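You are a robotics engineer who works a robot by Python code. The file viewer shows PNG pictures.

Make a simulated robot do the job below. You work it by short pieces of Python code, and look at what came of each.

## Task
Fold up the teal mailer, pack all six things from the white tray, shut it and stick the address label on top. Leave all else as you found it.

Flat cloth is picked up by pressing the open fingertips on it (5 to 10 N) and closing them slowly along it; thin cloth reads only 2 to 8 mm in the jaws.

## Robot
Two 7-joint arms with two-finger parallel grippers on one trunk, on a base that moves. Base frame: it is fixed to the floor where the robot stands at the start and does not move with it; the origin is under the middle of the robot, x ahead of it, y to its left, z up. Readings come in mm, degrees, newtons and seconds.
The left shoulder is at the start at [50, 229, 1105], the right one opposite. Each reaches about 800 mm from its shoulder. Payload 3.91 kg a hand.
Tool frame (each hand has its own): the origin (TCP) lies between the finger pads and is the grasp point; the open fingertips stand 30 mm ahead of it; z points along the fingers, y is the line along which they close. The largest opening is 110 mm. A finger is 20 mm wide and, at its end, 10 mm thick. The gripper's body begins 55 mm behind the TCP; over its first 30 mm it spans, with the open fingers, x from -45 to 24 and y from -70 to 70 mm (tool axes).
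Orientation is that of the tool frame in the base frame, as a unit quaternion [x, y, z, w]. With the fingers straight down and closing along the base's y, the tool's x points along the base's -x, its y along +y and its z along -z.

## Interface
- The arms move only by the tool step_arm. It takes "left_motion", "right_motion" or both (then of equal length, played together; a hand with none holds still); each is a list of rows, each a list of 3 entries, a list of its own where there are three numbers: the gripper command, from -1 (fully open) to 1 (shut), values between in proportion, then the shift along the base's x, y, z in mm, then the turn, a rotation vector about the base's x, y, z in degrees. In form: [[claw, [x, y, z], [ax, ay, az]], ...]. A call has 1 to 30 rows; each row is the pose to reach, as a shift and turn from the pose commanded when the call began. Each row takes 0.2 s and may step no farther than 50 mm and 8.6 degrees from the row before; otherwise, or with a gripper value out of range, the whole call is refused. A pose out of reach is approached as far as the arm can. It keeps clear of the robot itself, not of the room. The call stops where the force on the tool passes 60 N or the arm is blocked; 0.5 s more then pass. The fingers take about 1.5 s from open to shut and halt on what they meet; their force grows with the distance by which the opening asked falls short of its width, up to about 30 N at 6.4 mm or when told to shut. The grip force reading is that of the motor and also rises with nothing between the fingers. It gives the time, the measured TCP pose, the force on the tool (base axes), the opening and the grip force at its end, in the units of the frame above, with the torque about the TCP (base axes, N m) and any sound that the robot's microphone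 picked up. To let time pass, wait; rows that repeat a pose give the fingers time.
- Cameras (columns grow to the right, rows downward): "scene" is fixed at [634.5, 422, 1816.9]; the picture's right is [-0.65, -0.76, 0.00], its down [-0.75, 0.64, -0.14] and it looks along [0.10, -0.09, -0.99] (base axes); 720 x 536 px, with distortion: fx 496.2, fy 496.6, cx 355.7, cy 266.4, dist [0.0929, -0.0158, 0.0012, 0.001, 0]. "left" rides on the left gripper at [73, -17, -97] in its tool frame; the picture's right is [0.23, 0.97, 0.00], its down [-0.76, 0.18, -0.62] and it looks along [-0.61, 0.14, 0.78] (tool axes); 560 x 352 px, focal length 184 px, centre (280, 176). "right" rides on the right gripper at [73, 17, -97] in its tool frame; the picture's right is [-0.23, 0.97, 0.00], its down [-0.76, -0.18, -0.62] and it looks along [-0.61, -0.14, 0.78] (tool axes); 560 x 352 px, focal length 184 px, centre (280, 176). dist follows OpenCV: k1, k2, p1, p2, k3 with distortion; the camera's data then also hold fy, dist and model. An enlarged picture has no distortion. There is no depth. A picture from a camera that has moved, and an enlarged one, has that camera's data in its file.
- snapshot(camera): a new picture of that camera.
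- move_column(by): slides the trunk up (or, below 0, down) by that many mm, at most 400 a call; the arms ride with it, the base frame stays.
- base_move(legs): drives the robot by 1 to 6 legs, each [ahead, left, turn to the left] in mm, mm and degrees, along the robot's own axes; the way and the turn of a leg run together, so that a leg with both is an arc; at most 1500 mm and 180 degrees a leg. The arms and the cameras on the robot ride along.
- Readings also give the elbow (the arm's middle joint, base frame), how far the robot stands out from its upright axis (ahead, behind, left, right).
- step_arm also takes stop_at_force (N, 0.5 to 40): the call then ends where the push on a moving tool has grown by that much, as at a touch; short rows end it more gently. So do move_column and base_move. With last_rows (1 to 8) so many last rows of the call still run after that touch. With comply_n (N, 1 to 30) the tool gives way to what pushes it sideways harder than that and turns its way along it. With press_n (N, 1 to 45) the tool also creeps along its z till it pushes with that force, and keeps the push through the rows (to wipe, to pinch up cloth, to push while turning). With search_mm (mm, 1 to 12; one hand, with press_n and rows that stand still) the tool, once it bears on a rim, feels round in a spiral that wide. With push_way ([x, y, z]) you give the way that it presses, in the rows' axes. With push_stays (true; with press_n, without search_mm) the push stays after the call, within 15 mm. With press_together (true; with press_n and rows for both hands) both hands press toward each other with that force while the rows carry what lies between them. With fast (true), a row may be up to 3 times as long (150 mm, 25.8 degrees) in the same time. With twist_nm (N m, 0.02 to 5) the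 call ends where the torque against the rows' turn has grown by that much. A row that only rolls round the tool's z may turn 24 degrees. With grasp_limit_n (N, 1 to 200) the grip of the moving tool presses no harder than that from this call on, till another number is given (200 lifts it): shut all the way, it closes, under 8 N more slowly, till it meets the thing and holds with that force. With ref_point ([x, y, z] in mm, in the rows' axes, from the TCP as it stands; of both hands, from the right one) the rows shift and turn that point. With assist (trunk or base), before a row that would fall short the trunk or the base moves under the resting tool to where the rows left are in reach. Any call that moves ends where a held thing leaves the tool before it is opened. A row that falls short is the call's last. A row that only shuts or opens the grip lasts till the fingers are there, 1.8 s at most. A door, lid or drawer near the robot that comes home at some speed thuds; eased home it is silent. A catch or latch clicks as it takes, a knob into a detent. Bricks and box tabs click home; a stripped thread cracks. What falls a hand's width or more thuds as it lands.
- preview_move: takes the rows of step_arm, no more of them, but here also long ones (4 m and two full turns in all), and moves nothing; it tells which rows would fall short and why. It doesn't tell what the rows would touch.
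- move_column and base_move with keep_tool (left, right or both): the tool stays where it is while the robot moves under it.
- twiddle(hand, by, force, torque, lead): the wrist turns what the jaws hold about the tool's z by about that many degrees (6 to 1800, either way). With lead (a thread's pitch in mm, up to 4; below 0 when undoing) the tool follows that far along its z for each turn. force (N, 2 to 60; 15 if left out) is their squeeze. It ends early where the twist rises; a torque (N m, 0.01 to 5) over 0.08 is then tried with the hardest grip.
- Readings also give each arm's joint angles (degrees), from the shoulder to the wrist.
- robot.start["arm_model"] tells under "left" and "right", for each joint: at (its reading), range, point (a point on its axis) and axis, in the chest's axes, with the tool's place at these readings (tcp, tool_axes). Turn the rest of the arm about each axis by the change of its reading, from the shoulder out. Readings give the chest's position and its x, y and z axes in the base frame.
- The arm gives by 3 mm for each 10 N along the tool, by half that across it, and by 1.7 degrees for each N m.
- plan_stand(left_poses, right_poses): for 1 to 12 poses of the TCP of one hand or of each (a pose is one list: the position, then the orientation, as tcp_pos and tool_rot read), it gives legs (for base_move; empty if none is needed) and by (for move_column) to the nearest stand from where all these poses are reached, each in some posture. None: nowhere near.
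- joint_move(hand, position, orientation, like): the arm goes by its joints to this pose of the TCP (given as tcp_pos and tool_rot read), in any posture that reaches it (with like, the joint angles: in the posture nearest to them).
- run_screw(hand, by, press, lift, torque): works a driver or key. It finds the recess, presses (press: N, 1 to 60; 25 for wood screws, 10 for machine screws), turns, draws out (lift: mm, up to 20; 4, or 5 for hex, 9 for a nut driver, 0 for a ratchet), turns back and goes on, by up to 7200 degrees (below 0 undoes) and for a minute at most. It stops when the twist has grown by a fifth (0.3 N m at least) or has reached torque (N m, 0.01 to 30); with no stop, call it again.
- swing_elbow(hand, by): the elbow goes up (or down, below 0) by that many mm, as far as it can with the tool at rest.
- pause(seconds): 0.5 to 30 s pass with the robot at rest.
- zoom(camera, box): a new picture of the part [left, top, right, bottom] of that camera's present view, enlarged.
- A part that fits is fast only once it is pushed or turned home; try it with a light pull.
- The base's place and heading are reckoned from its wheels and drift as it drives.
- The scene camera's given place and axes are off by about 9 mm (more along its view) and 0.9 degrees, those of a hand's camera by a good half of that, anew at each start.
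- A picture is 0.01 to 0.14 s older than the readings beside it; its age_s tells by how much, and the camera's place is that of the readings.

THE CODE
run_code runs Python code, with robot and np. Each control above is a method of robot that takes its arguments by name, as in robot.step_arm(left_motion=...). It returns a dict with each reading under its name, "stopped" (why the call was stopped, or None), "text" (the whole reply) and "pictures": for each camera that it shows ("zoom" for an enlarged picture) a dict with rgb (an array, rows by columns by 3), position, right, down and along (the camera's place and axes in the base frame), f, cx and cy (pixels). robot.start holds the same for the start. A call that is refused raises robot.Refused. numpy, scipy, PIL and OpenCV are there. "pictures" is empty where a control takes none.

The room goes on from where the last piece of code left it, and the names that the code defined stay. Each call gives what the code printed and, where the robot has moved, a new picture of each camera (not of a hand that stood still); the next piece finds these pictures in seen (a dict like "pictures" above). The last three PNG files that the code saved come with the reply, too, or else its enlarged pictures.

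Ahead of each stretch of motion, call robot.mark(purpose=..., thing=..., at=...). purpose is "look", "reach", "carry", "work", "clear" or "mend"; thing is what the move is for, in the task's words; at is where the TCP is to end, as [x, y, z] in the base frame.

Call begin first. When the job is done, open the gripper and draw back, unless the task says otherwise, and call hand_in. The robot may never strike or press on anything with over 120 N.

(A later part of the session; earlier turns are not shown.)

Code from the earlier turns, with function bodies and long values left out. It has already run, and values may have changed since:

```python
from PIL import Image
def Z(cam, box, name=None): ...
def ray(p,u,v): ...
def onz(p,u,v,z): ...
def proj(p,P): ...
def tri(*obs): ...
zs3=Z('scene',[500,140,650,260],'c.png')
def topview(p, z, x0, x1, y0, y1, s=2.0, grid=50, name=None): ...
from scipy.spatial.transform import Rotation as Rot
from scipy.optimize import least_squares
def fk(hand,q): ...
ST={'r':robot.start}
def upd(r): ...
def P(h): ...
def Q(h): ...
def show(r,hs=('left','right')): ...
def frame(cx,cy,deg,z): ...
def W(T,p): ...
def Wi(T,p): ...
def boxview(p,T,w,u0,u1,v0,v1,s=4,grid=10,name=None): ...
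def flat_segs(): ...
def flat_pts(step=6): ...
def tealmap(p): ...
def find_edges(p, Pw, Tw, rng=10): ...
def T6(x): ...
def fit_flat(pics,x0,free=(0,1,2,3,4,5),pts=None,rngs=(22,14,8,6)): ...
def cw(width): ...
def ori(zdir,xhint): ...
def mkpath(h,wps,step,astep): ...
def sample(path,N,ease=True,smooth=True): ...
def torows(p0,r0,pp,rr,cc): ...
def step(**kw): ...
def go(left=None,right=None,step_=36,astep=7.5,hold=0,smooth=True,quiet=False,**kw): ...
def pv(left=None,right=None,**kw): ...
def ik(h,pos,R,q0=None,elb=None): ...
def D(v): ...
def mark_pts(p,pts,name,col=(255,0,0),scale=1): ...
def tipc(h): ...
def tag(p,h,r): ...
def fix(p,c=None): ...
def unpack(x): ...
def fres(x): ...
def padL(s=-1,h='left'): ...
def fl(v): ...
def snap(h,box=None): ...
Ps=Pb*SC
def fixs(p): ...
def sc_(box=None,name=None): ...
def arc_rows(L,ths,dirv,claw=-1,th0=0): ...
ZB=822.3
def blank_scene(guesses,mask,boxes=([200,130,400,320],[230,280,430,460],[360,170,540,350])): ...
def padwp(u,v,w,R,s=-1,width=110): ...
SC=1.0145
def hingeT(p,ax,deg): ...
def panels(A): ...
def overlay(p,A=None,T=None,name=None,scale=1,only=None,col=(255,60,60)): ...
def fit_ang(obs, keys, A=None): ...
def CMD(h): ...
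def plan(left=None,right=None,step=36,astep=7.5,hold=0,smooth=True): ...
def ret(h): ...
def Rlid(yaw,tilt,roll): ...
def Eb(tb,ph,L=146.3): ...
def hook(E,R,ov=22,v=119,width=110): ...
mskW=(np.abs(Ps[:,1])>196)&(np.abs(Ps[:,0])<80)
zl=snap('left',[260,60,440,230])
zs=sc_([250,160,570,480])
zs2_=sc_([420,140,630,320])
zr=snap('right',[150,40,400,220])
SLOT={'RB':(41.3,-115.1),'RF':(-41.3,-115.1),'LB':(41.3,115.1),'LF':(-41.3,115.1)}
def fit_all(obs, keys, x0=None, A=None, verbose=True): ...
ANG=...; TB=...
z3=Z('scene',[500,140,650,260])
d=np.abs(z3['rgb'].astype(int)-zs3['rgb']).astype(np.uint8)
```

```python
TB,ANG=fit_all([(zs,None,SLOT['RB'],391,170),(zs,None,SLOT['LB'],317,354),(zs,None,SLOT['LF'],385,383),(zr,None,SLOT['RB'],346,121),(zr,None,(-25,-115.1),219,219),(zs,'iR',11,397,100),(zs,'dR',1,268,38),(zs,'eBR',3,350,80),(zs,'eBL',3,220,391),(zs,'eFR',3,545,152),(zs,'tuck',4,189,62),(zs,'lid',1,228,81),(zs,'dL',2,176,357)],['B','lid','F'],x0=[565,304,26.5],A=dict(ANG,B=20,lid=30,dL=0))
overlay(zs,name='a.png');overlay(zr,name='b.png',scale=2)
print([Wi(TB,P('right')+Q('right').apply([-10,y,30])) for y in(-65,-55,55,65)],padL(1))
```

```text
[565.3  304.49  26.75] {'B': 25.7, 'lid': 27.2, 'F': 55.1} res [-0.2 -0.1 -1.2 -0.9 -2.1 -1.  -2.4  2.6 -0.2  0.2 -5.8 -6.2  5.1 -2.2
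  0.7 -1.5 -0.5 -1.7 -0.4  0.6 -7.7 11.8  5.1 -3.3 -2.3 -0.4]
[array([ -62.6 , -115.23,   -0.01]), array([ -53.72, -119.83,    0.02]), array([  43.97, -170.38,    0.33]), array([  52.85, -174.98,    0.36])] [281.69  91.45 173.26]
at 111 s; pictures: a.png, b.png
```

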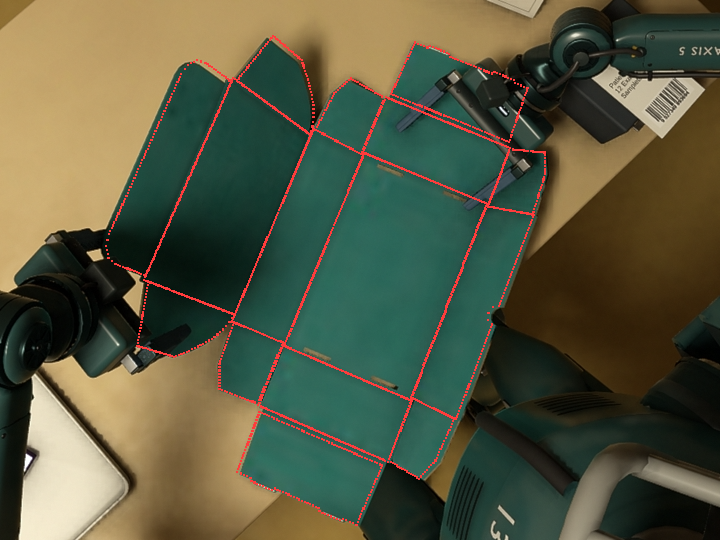

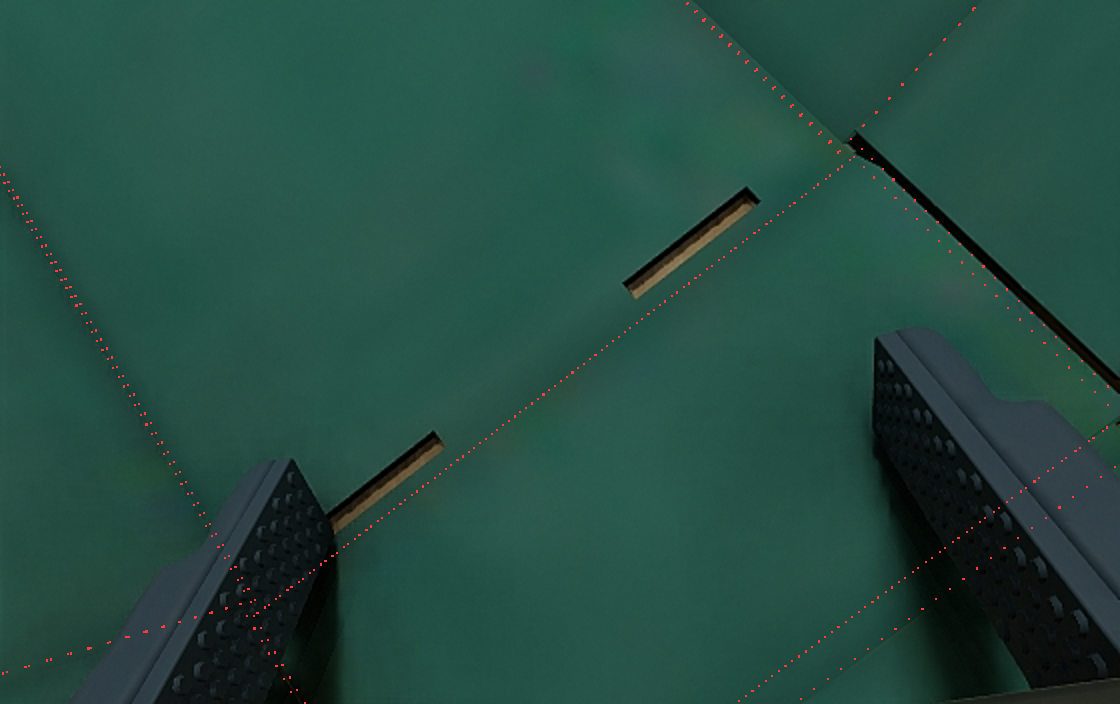

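```python
def Rside(T,alpha,s=1):
    a=np.radians(alpha);return ori(T[:3,:3]@[0,s*np.sin(a),-np.cos(a)],T[:3,:3]@[0,s,1])
Rh=Rside(TB,47)
tR=W(TB,[0,-116.8,0])-Rh.apply([-10,0,30])
robot.mark(purpose='mend',thing='teal mailer: set it straight again',at=fl(tR))
wr=[(P('right')+[0,0,10],None),(tR+[0,0,14],Rh,cw(90)),(tR+[0,0,2.5],Rh,cw(90))]
wl=[(P('left')+[12,35,4],None),(np.array([800,610,1020.]),Rlid(0,5,15)*Rot.identity())]
wl[1]=(wl[1][0],Q('left'))
pv(left=wl,right=wr,step=24)
go(left=wl,right=wr,step_=24)
r=step(right_motion=[[cw(90),[0,0,0],[0,0,0]]]*6,press_n=9,push_way=[0,0,-1],push_stays=True);show(r,['right'])
print([Wi(TB,P('right')+Q('right').apply([-10,y,30])) for y in(-55,-45,45,55)])
zr=snap('right',[170,100,400,220]);overlay(zr,name='b.png',scale=2)
zs=sc_([250,160,570,480]);overlay(zs,name='a.png');
```

```text
8 rows: every row is in reach
t 113.6 stopped None
  left [ 800.8  607.9 1020.9] z [-0.079, -0.373, -0.925] x [-0.04, 0.928, -0.371] F [-0.2, 0.4, -0.9] w 110.1 gf 0.1 q [92.0, 45.1, -75.5, 70.0, 108.0, -99.5, -59.1]
  right [623.9 181.4 849.8] z [-0.319, 0.655, -0.685] x [-0.32, 0.606, 0.728] F [-0.3, -0.2, 9.5] w 90.1 gf 0.0 q [74.1, 60.8, -93.1, 106.1, -54.0, 65.3, -87.4]
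t 115.0 stopped None
  right [623.9 181.4 849.8] z [-0.319, 0.655, -0.685] x [-0.32, 0.606, 0.728] F [-0.1, 0.1, 8.7] w 90.1 gf 0.2 q [74.1, 60.8, -93.1, 106.1, -54.0, 65.3, -87.4]
[array([ -57.64, -121.41,   -1.24]), array([ -47.64, -121.4 ,   -1.07]), array([  42.35, -121.23,    0.39]), array([  52.35, -121.21,    0.55])]
at 115 s; pictures: scene, right, left, b.png, a.png
```

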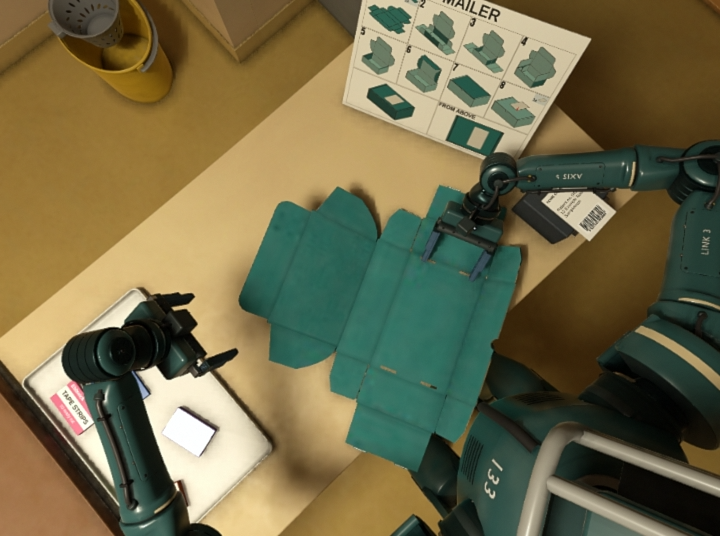

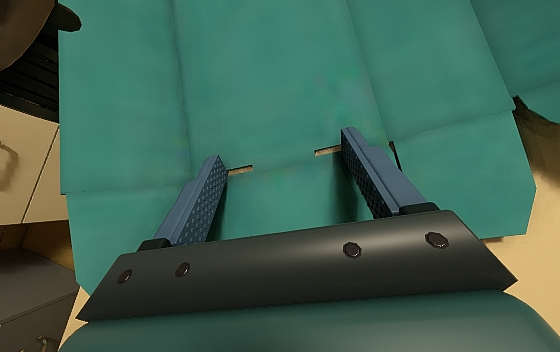

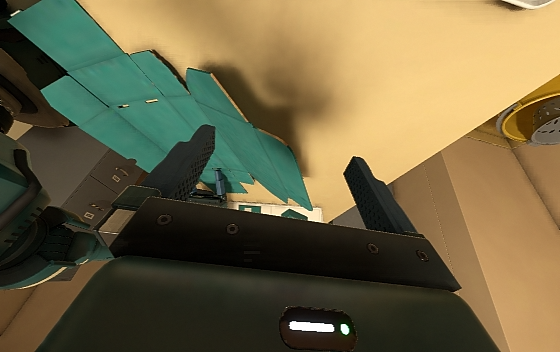

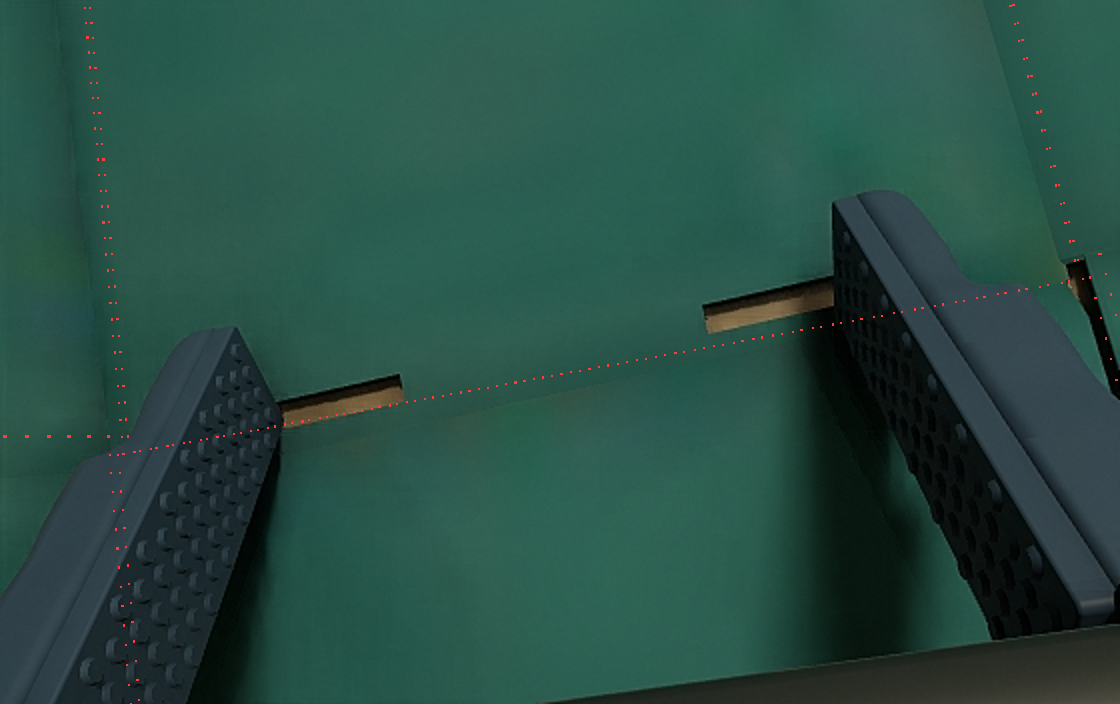

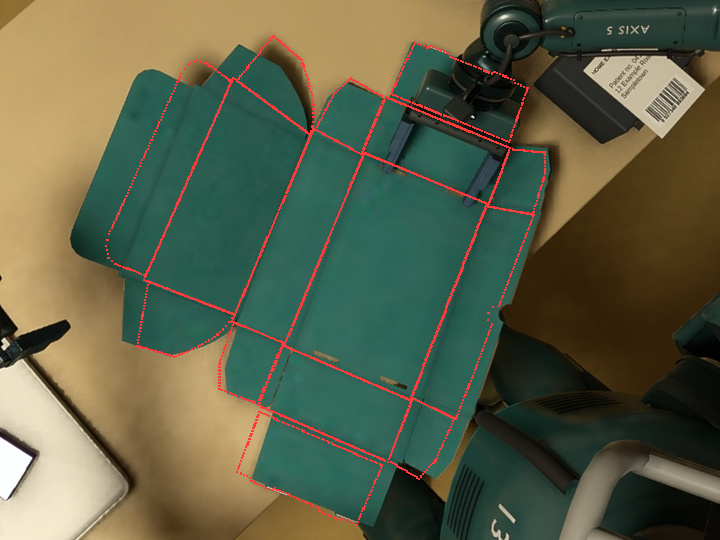

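```python
TB,ANG=fit_all([(zs,None,SLOT['LB'],327,356),(zs,None,SLOT['LF'],394,382),(zr,None,(25,-115.1),352.5,159.5),(zr,None,(-25,-115.1),200.5,194.5),(zs,'dR',1,239,44),(zs,'dL',1,123,341),(zs,'eBR',3,351,80),(zs,'eBL',3,227,393),(zs,'eFR',3,548,149)],['B','lid','F'],x0=[560,303,28.5],A=dict(ANG,B=10,lid=20))
def tips(h,T=None):
    w=ST['r'][h+'_grip_width']/2+5;return [Wi(TB if T is None else T,P(h)+Q(h).apply([-10,y,30])) for y in(-w,w)]
print(tips('right'))
a,b=tips('right');dy=np.degrees(np.arctan2(a[1]-b[1],b[0]-a[0]));dr=np.degrees(np.arctan2(b[2]-a[2],b[0]-a[0]));print(dy,dr)
rv=np.array([0,0,dy+0.4])+D([0,dr,0])
rp=W(TB,a)-P('right')
r=step(right_motion=[[cw(90),[0,0,0],fl(rv*f)] for f in(.4,.8,1,1,1)],ref_point=fl(rp),press_n=10,push_way=[0,0,-1],push_stays=True);show(r,['right']);print(tips('right'),r['right_wrist_torque'])
zr=snap('right',[170,100,400,220]);overlay(zr,name='b.png',scale=2);
```

```text
[560.12 298.2   28.94] {'B': 18.5, 'lid': 9.8, 'F': 51.1} res [-1.1 -0.2  0.   0.  -1.   0.5  0.3 -0.6  1.  -2.1 -1.5 -0.7 -3.4  0.4
  2.3  1.4  0.7 -1. ]
[array([ -49.73, -116.3 ,   -1.16]), array([  50.29, -119.94,    0.47])]
2.0871797018415914 0.9311425739953455
t 116.3 stopped None
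  right [624.6 181.2 847.8] z [-0.354, 0.635, -0.686] x [-0.33, 0.602, 0.727] F [1.2, -1.3, 8.8] w 90.1 gf 0.1 q [74.3, 59.3, -93.2, 104.7, -53.9, 67.4, -87.8]
[array([ -50.34, -118.65,   -2.21]), array([  49.76, -118.62,   -2.51])] [0.33, -0.29, 0.04]
at 116 s; pictures: scene, b.png
```

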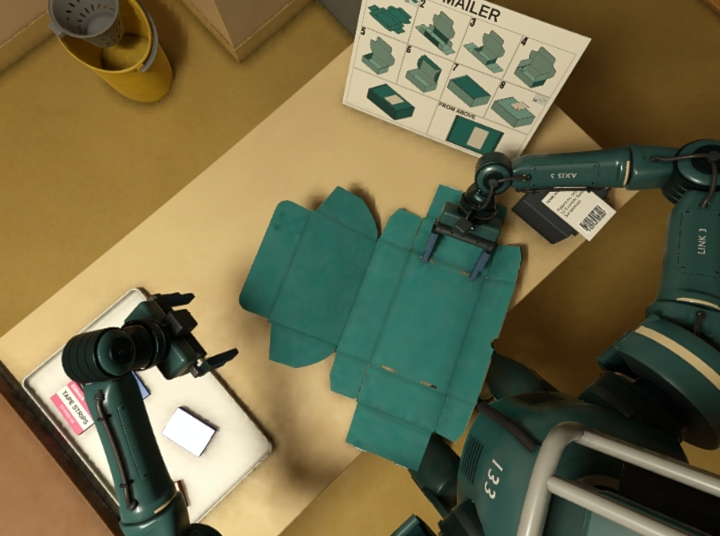

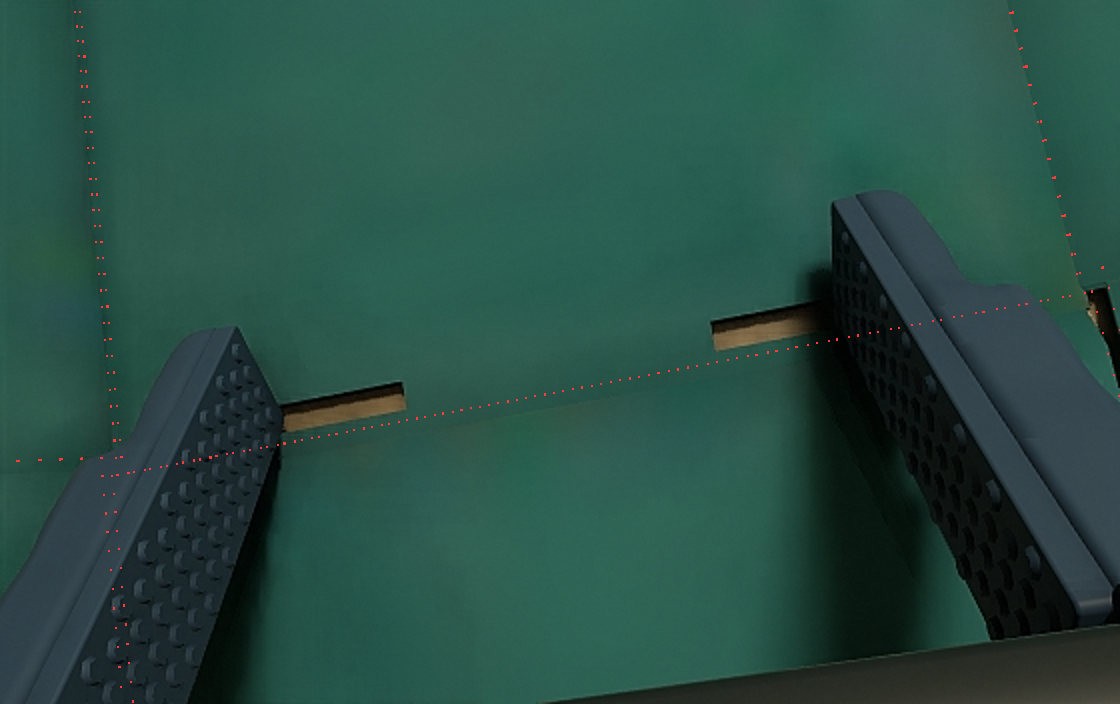

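```python
mid=P('right')+Q('right').apply([-10,0,30])
Tn=frame(612,362,1.0,ZB);tgt=W(Tn,[0,-117.5,0]);d=tgt-mid;d[2]=0
robot.mark(purpose='mend',thing='teal mailer: set it straight again',at=fl(P('right')+d))
fs=[.02,.06,.13,.22,.32,.43,.54,.65,.75,.84,.92,.97,1,1]
r=step(right_motion=[[cw(90),fl(d*f),[0,0,-28.0*f]] for f in fs],ref_point=fl(mid-P('right')),press_n=9,push_way=[0,0,-1],push_stays=True);show(r,['right'])
TB=Tn;print(tips('right'))
zs=sc_([210,140,530,460]);overlay(zs,name='a.png')
zr=snap('right',[170,100,400,220]);overlay(zr,name='b.png',scale=2);
```

```text
t 119.3 stopped None
  right [615.3 230.  849.4] z [-0.037, 0.728, -0.685] x [-0.003, 0.685, 0.728] F [0.1, -2.9, 9.3] w 90.1 gf 0.1 q [74.1, 63.5, -97.0, 121.2, -70.2, 40.3, -52.0]
[array([ -49.85, -117.59,    0.43]), array([  50.22, -116.49,   -1.88])]
at 119 s; pictures: scene, right, a.png, b.png
```

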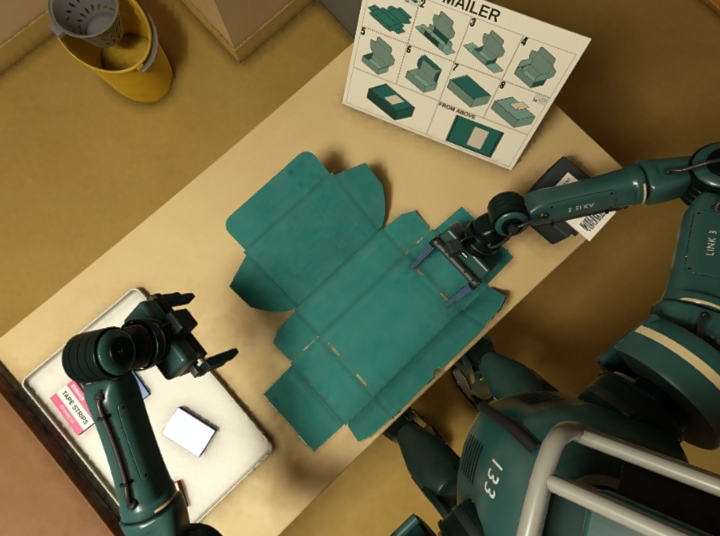

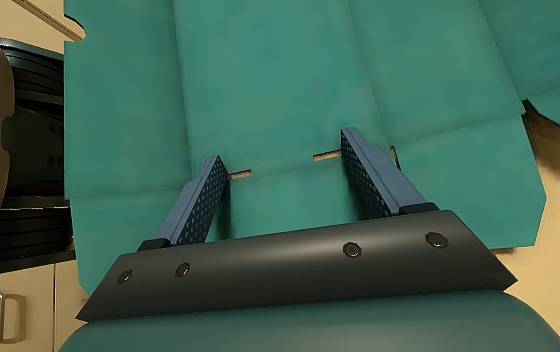

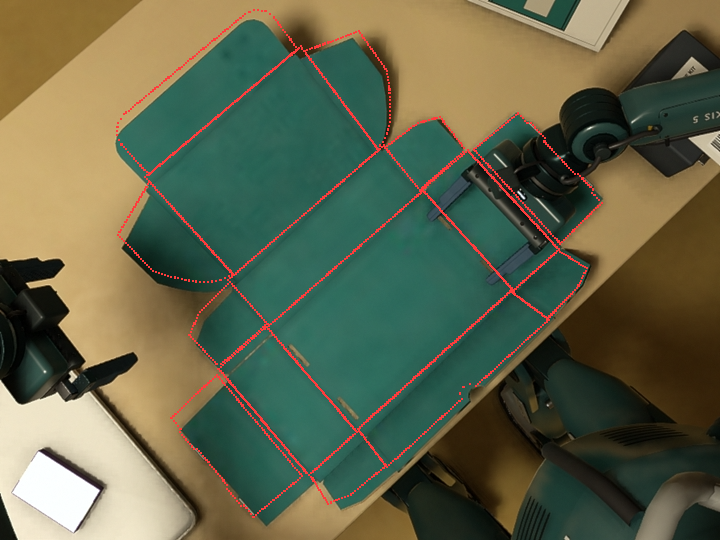

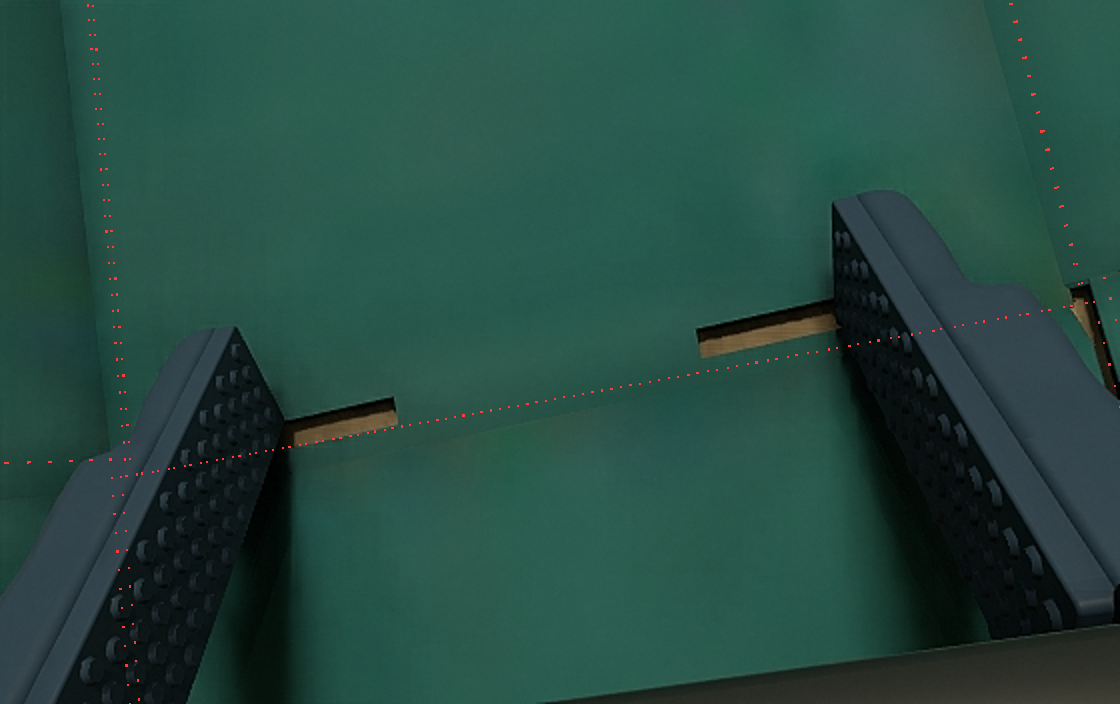

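```python
FREE={'F':[1,6],'tuck':[0,1,2,3,4,5,6,7,8],'dL':[0,1,2,3,4],'dR':[0,1,2,3,4],'iL':[0,1,5,9,10],'iR':[0,1,5,9,10]}
for k in('eFL','eFR','eBL','eBR'): FREE[k]=[2,3,4]
def sil(A,names,step=6):
    Pn=panels(A);pts=[];tan=[]
    Pn0=panels({k:0 for k in A})
    for n in names:
        for i in FREE[n]:
            a,b=Pn[n][i],Pn[n][(i+1)%len(Pn[n])];m=max(1,int(np.linalg.norm(Pn0[n][(i+1)%len(Pn[n])]-Pn0[n][i])/step))
            for t in (np.arange(m)+.5)/m: pts.append(a+(b-a)*t);tan.append((b-a)/np.linalg.norm(b-a))
    return np.array(pts),np.array(tan)
def pose3(T=None):
    T=TB if T is None else T;return [T[0,3],T[1,3],np.degrees(np.arctan2(T[1,0],T[0,0]))]
def fit_sil(pics,keys,names,x0=None,A=None,rngs=(20,12,7,5),pose=True):
    A=dict(A or ANG);x0=np.array(x0 if x0 is not None else pose3());x=np.array(list(x0)+[A[k]+.01 for k in keys],float)
    def mod(x):
        A.update(zip(keys,x[3:]));T=frame(x[0],x[1],x[2],ZB);p,t=sil(A,names);return W(T,p),t@T[:3,:3].T
    for rng in rngs:
        p,t=mod(x);O=[find_edges(q,p,t,rng) for q in pics];xa=x.copy()
        def f(x):
            p,_=mod(x);return np.concatenate([(((proj(q,p)-o)*n).sum(1))[ok] for q,(o,n,ok) in zip(pics,O)]+[(x[:3]-x0)*(0.01 if pose else 100),(x[3:]-xa[3:])*0.02])
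        s=least_squares(f,x,loss='soft_l1',f_scale=0.7);x=s.x
    mod(x);print('sil',x[:3],dict(zip(keys,x[3:].round(1).tolist())),'n',len(s.fun),'med',np.median(np.abs(s.fun)).round(2))
    return frame(x[0],x[1],x[2],ZB),A
pics=[sc_([215,140,405,330]),sc_([250,300,430,460]),sc_([370,190,530,350])]
TB,ANG=fit_sil(pics,['B','lid','F'],list(FREE),x0=[605,360,2.6])
zl=snap('left',[100,40,340,230]);overlay(zl,name='a.png',scale=2);overlay(zs,name='b.png');
```

```text
sil [605.22 360.38   3.11] {'B': 11.4, 'lid': 16.8, 'F': 51.6} n 271 med 0.41
at 119 s; pictures: a.png, b.png
```

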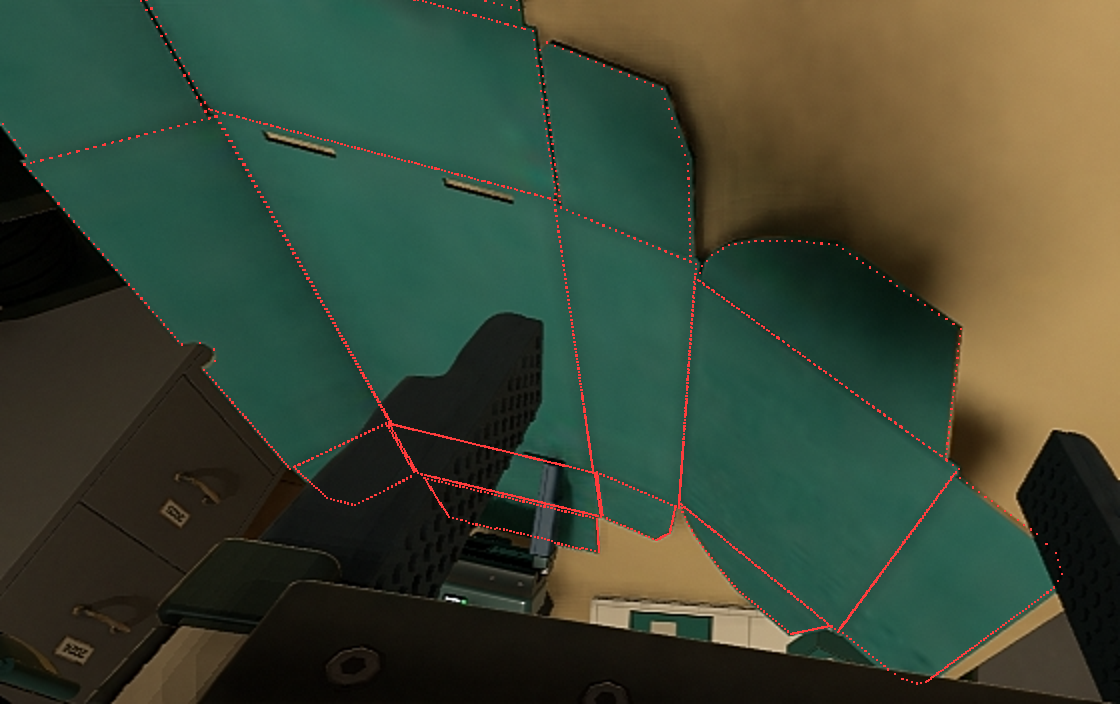

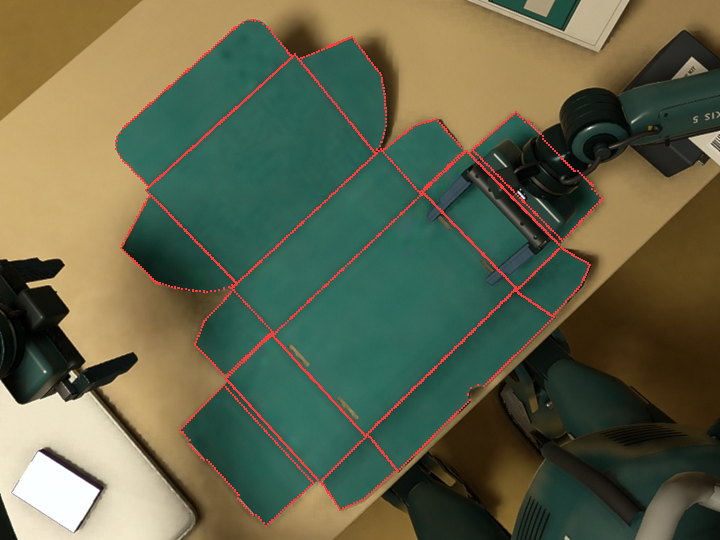

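```python
Rh=Rside(TB,50);tR=W(TB,[0,-226,0])-Rh.apply([-10,0,30])
wr=[(P('right')+[0,-2,14],None),(tR+D([0,40,20]),Rh,cw(104)),(tR+[0,0,5],Rh,cw(104))]
def hook2(E,R,ov=22,v=120): return (W(TB,[E[0],v,E[1]])-R.apply([-10,-10,30-ov]),R,1)
R1=Rlid(0,0,18)
E0=Eb(11.4,16.8)
wl=[(W(TB,[292,190,150]),R1,0.6),hook2(E0+[14,10],R1,v=126),hook2(E0+[6,0],R1)]
pv(left=wl,right=wr,step=24)
def lidtip(tb,ph,s):
    a=np.radians(tb);b=np.radians(tb+ph)
    if s>=0: return np.array([79.1+73.6*np.cos(a)+s*np.cos(b)+1.5*np.sin(b),-1+73.6*np.sin(a)+s*np.sin(b)-1.5*np.cos(b)])
    return np.array([79.1+(73.6+s)*np.cos(a)+1.5*np.sin(a),-1+(73.6+s)*np.sin(a)-1.5*np.cos(a)])
def tipwp(E,R,v): return (W(TB,[E[0],v,E[1]])-R.apply([0,-10,30]),R,1)
R2=Rlid(0,0,22)
WA=[hook2(Eb(a,b),R1) for a,b in((11.4,16.8),(20,27),(28,36))]+[hook2(Eb(37,42),R2),hook2(Eb(50,41),R2)]+[tipwp(lidtip(62,40,122),R2,121),tipwp(lidtip(78,38,120),R2,121)]
WB=[tipwp(lidtip(92,35,120),Rlid(0,0,20),120),tipwp(lidtip(112,33,115),Rlid(0,0,4),108),tipwp(lidtip(132,27,70),Rlid(0,0,0),92),tipwp(lidtip(150,17,20),Rlid(0,0,0),85),tipwp(lidtip(164,0,-12),Rlid(0,0,0),85),tipwp(lidtip(174,0,-14),Rlid(0,0,0),85)]
for w in WA+WB: print(Wi(TB,w[0]))
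pv(left=wl+WA+WB,step=49,astep=8.5)
```

```text
12 rows: every row is in reach
[290.18 131.98  86.2 ]
[258.04 131.98 134.69]
[218.22 131.98 168.56]
[175.79 132.27 189.58]
[133.86 132.27 204.33]
[ 99.76 132.24 211.45]
[ 53.15 132.24 207.32]
[ 15.51 130.26 197.48]
[-31.81 110.09 164.36]
[-24.96  92.   110.18]
[ 6.21 85.   71.76]
[30.3  85.   47.42]
[29.98 85.   36.72]
23 rows: every row is in reach
at 119 s; pictures: scene
```

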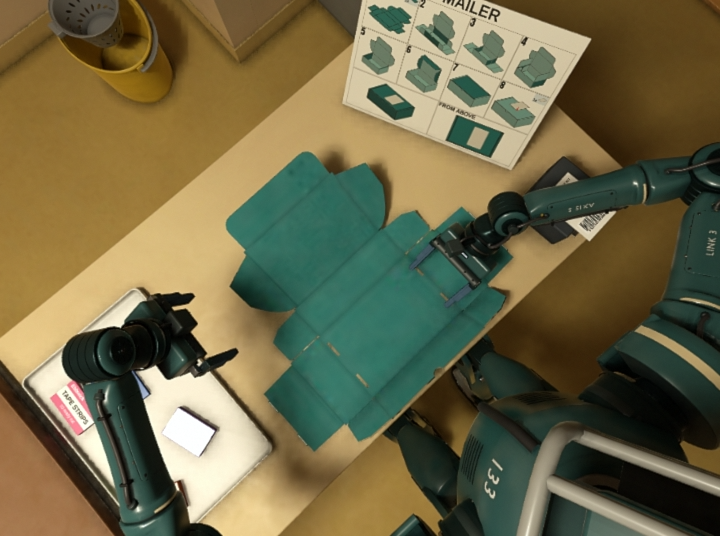

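```python
robot.mark(purpose='reach',thing='teal mailer: lid edge',at=fl(wl[-1][0]))
go(left=wl,right=wr,step_=24)
robot.mark(purpose='work',thing='teal mailer: hold it down by its wing',at=fl(tR))
r=step(right_motion=[[cw(104),[0,0,0],[0,0,0]]]*7,press_n=35,push_way=[0,0,-1],push_stays=True);show(r,['right']);print(tips('right'))
TB,ANG=fit_sil([sc_([215,140,405,330]),sc_([250,300,430,460]),sc_([370,190,530,350])],['B','lid','F'],list(FREE))
zl=snap('left',[200,40,400,230]);overlay(zl,name='a.png',scale=2);
```

```text
t 122.3 stopped None
  left [893.2 509.3 907.6] z [0.011, -0.307, -0.952] x [-0.05, 0.95, -0.307] F [-0.3, 0.1, 0.4] w 0.0 gf 20.9 q [85.1, 20.9, -80.8, 44.8, 97.6, -84.2, -64.1]
  right [615.9 120.3 852.8] z [-0.038, 0.757, -0.653] x [-0.031, 0.652, 0.758] F [-0.3, 3.1, 2.2] w 103.1 gf 0.0 q [68.3, 78.8, -90.4, 114.4, -51.5, 52.3, -81.0]
t 123.8 stopped None
  right [615.2 120.8 849. ] z [-0.033, 0.756, -0.654] x [-0.032, 0.653, 0.756] F [-3.4, 5.4, 34.2] w 103.4 gf 0.0 q [67.5, 78.3, -90.3, 113.6, -51.3, 51.9, -81.6]
[array([ -59.52, -223.14,   -0.61]), array([  53.87, -224.11,   -0.36])]
sil [605.15 360.5    3.05] {'B': 11.5, 'lid': 16.7, 'F': 51.6} n 259 med 0.37
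at 124 s; pictures: scene, right, left, a.png
```

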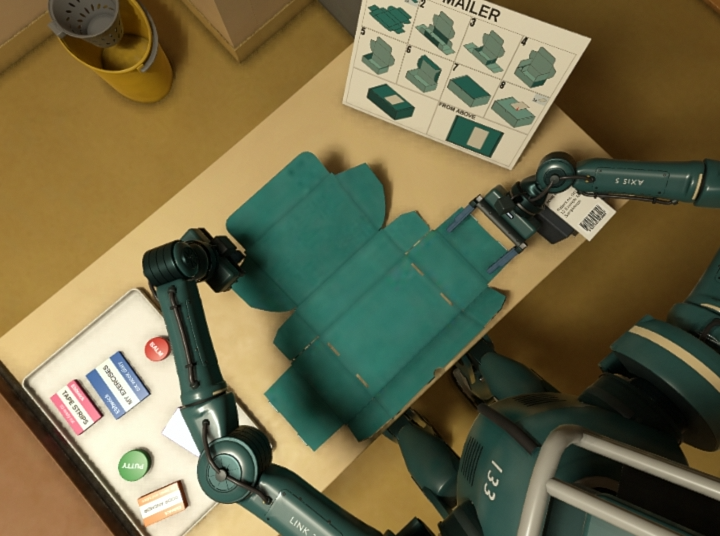

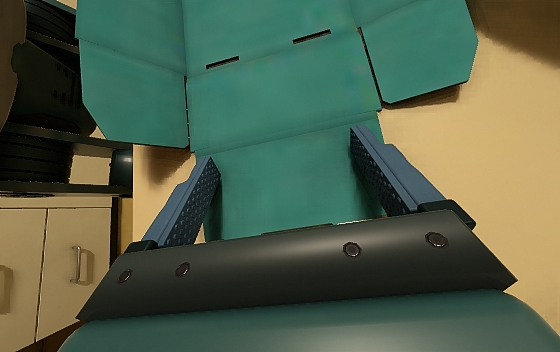

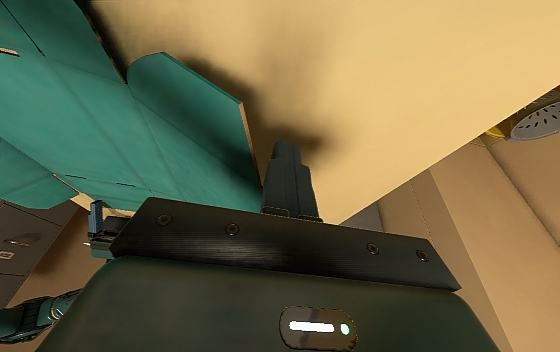

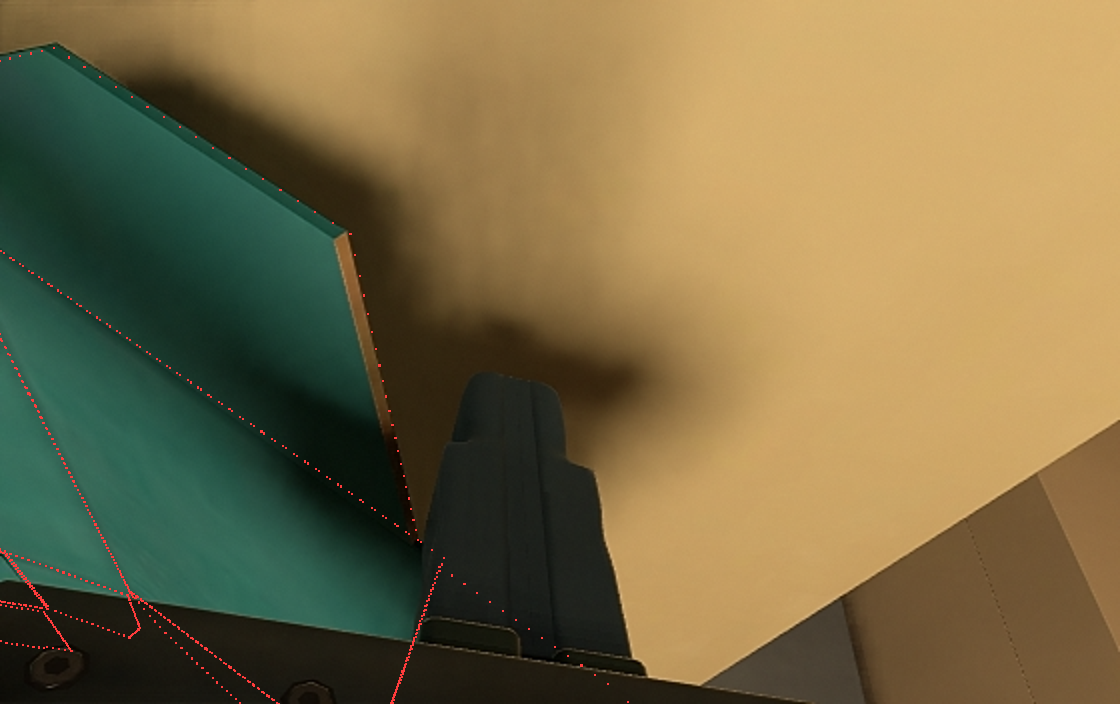

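```python
mid=P('right')+Q('right').apply([-10,0,30])
robot.mark(purpose='mend',thing='teal mailer: hold it clear of the label dispenser',at=fl(P('right')+[0,3,3]))
rv=D([-14,0,0])
r=step(right_motion=[[cw(104),[0,0,0],fl(rv*f)] for f in(.15,.45,.8,1,1,1)],ref_point=fl(mid-P('right')),press_n=35,push_way=[0,0,-1],push_stays=True);show(r,['right']);print(tips('right'),r['right_wrist_torque'])
z3=Z('scene',[500,140,650,260]);d=np.abs(z3['rgb'].astype(int)-zs3['rgb']).astype(np.uint8)
Image.fromarray(np.hstack([z3['rgb'],d])).save('b.png')
TB,ANG=fit_sil([sc_([215,140,405,330]),sc_([250,300,430,460]),sc_([370,190,530,350])],['B','lid','F'],list(FREE))
```

```text
t 125.2 stopped None
  right [618.1 124.8 852.4] z [-0.025, 0.603, -0.798] x [-0.038, 0.797, 0.603] F [-0.8, 0.0, 35.8] w 103.0 gf 0.0 q [73.0, 76.1, -90.9, 118.6, -68.5, 55.3, -63.0]
[array([ -55.91, -225.49,   -0.04]), array([  57.08, -226.39,    0.32])] [0.31, 0.36, 0.08]
sil [605.18 360.5    3.04] {'B': 11.5, 'lid': 16.7, 'F': 51.6} n 260 med 0.36
at 125 s; pictures: scene, right, b.png
```

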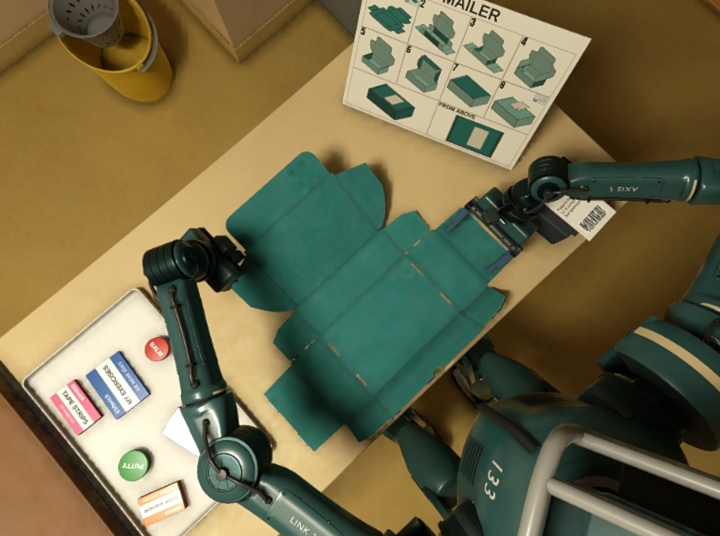

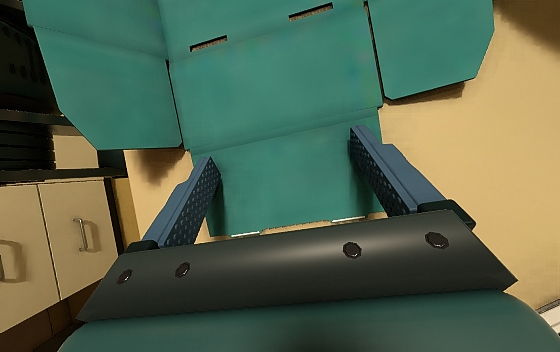

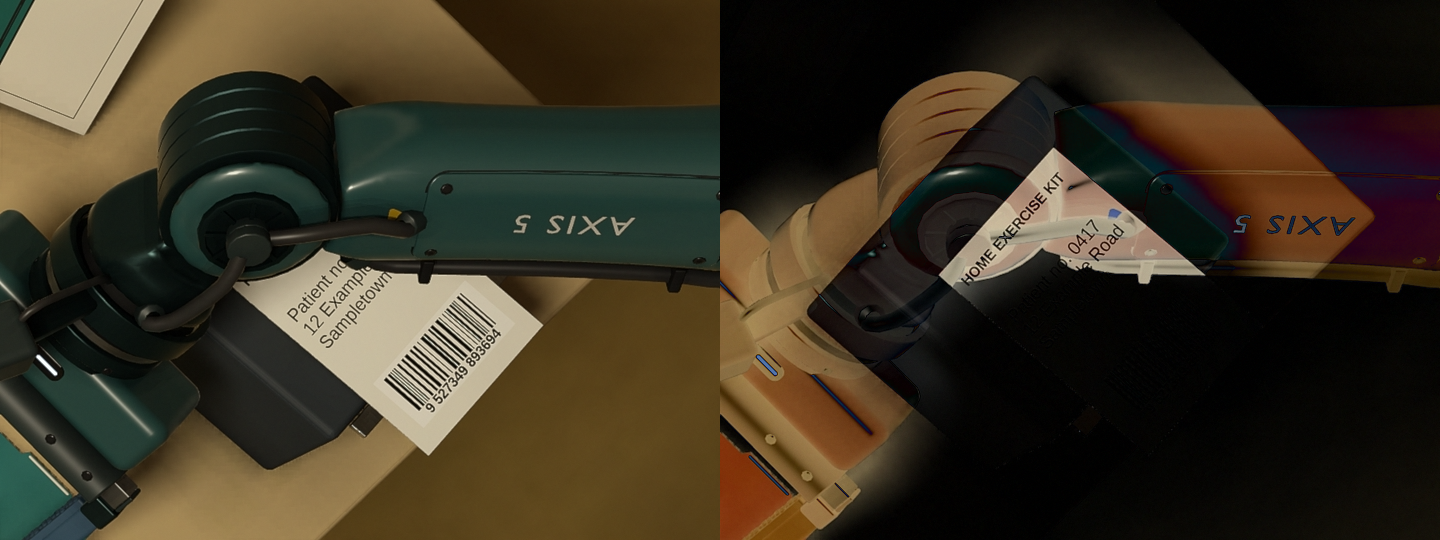

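```python
WA=[hook2(Eb(a,b),R1,ov=20) for a,b in((11.5,16.7),(20,27),(28,36))]+[hook2(Eb(37,42),R2,ov=20),hook2(Eb(50,41),R2,ov=21)]+[tipwp(lidtip(62,40,122),R2,121),tipwp(lidtip(78,38,120),R2,121)]
robot.mark(purpose='work',thing='teal mailer: fold the back wall over',at=fl(WB[-1][0]))
r=go(left=WA,step_=17,hold=2);print(r['left_mean force'],r['right_mean force'])
zl=snap('left',[140,20,420,230]);overlay(zl,dict(ANG,B=78,lid=38),name='a.png',scale=2)
zs=sc_([230,150,530,460]);overlay(zs,dict(ANG,B=78,lid=38),name='b.png');
```

```text
t 129.6 stopped None
  left [ 652.4  496.4 1029.6] z [0.021, -0.374, -0.927] x [-0.048, 0.926, -0.375] F [1.8, 0.9, 1.2] w 0.0 gf 20.7 q [91.4, 54.1, -71.7, 117.0, 108.1, -86.5, -21.4]
[1.41, 1.47, 1.04] [0.02, -0.32, 33.55]
at 130 s; pictures: scene, left, a.png, b.png
```

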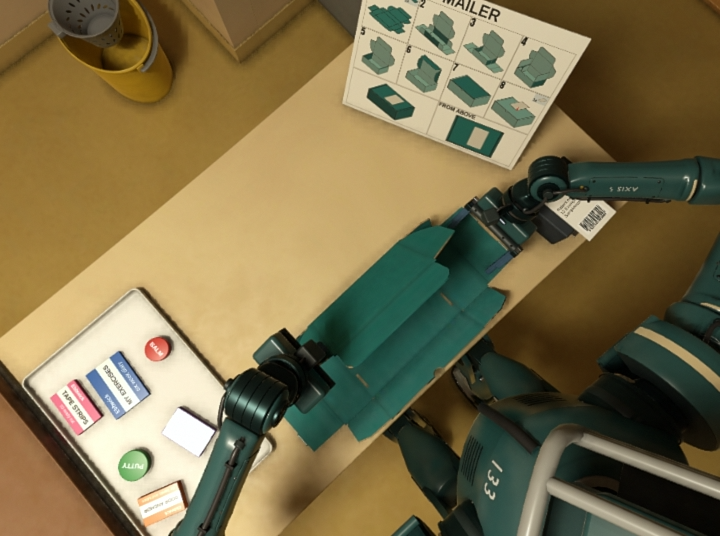

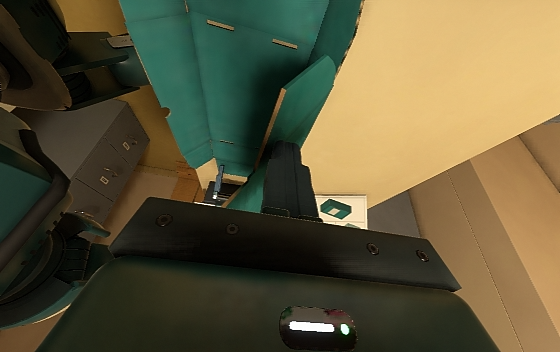

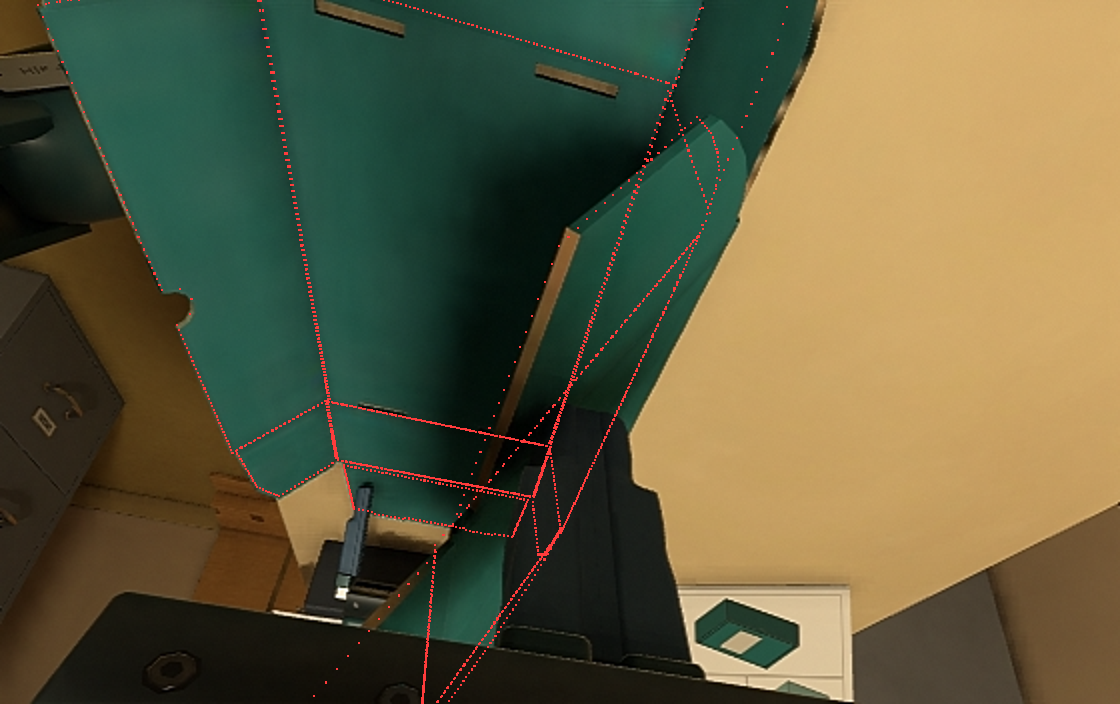

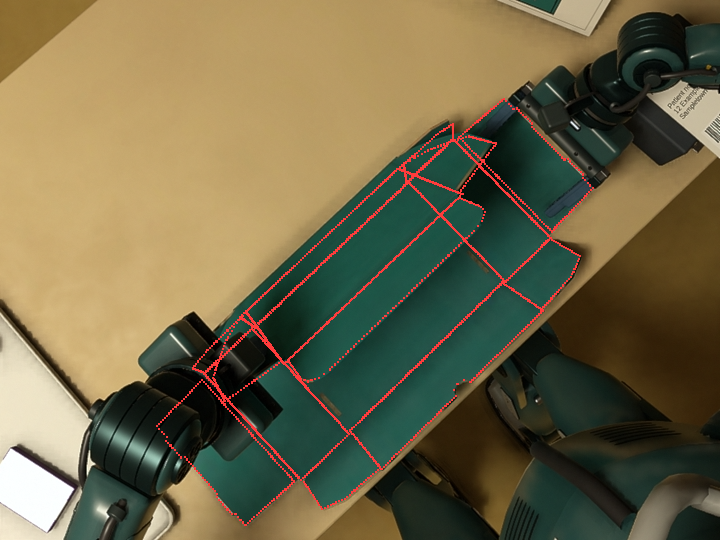

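```python
WB=[tipwp(lidtip(85,44,118),Rlid(0,0,19),120),tipwp(lidtip(106,40,110),Rlid(0,0,4),108),tipwp(lidtip(130,32,70),Rlid(0,0,0),92),tipwp(lidtip(149,20,20),Rlid(0,0,0),85),tipwp(lidtip(162,0,-12),Rlid(0,0,0),85),tipwp(lidtip(171,0,-14),Rlid(0,0,0),85)]
r=go(left=WB,step_=17,hold=2);print(r['left_mean force'],r['right_mean force'])
zl=snap('left',[100,0,420,230]);overlay(zl,dict(ANG,B=171,lid=0),name='a.png',scale=2)
zs=sc_([230,200,560,520]);overlay(zs,dict(ANG,B=171,lid=0),name='b.png');
```

```text
t 133.5 stopped None
  left [629.6 448.1 884.1] z [0.021, 0.008, -1.0] x [-0.057, 0.998, 0.006] F [-7.5, 16.2, 52.8] w 0.0 gf 21.0 q [85.2, 35.8, -91.5, 118.7, 83.6, -88.5, -3.6]
[-8.39, 16.06, 53.53] [5.08, -0.61, 34.72]
at 134 s; pictures: scene, left, a.png, b.png
```

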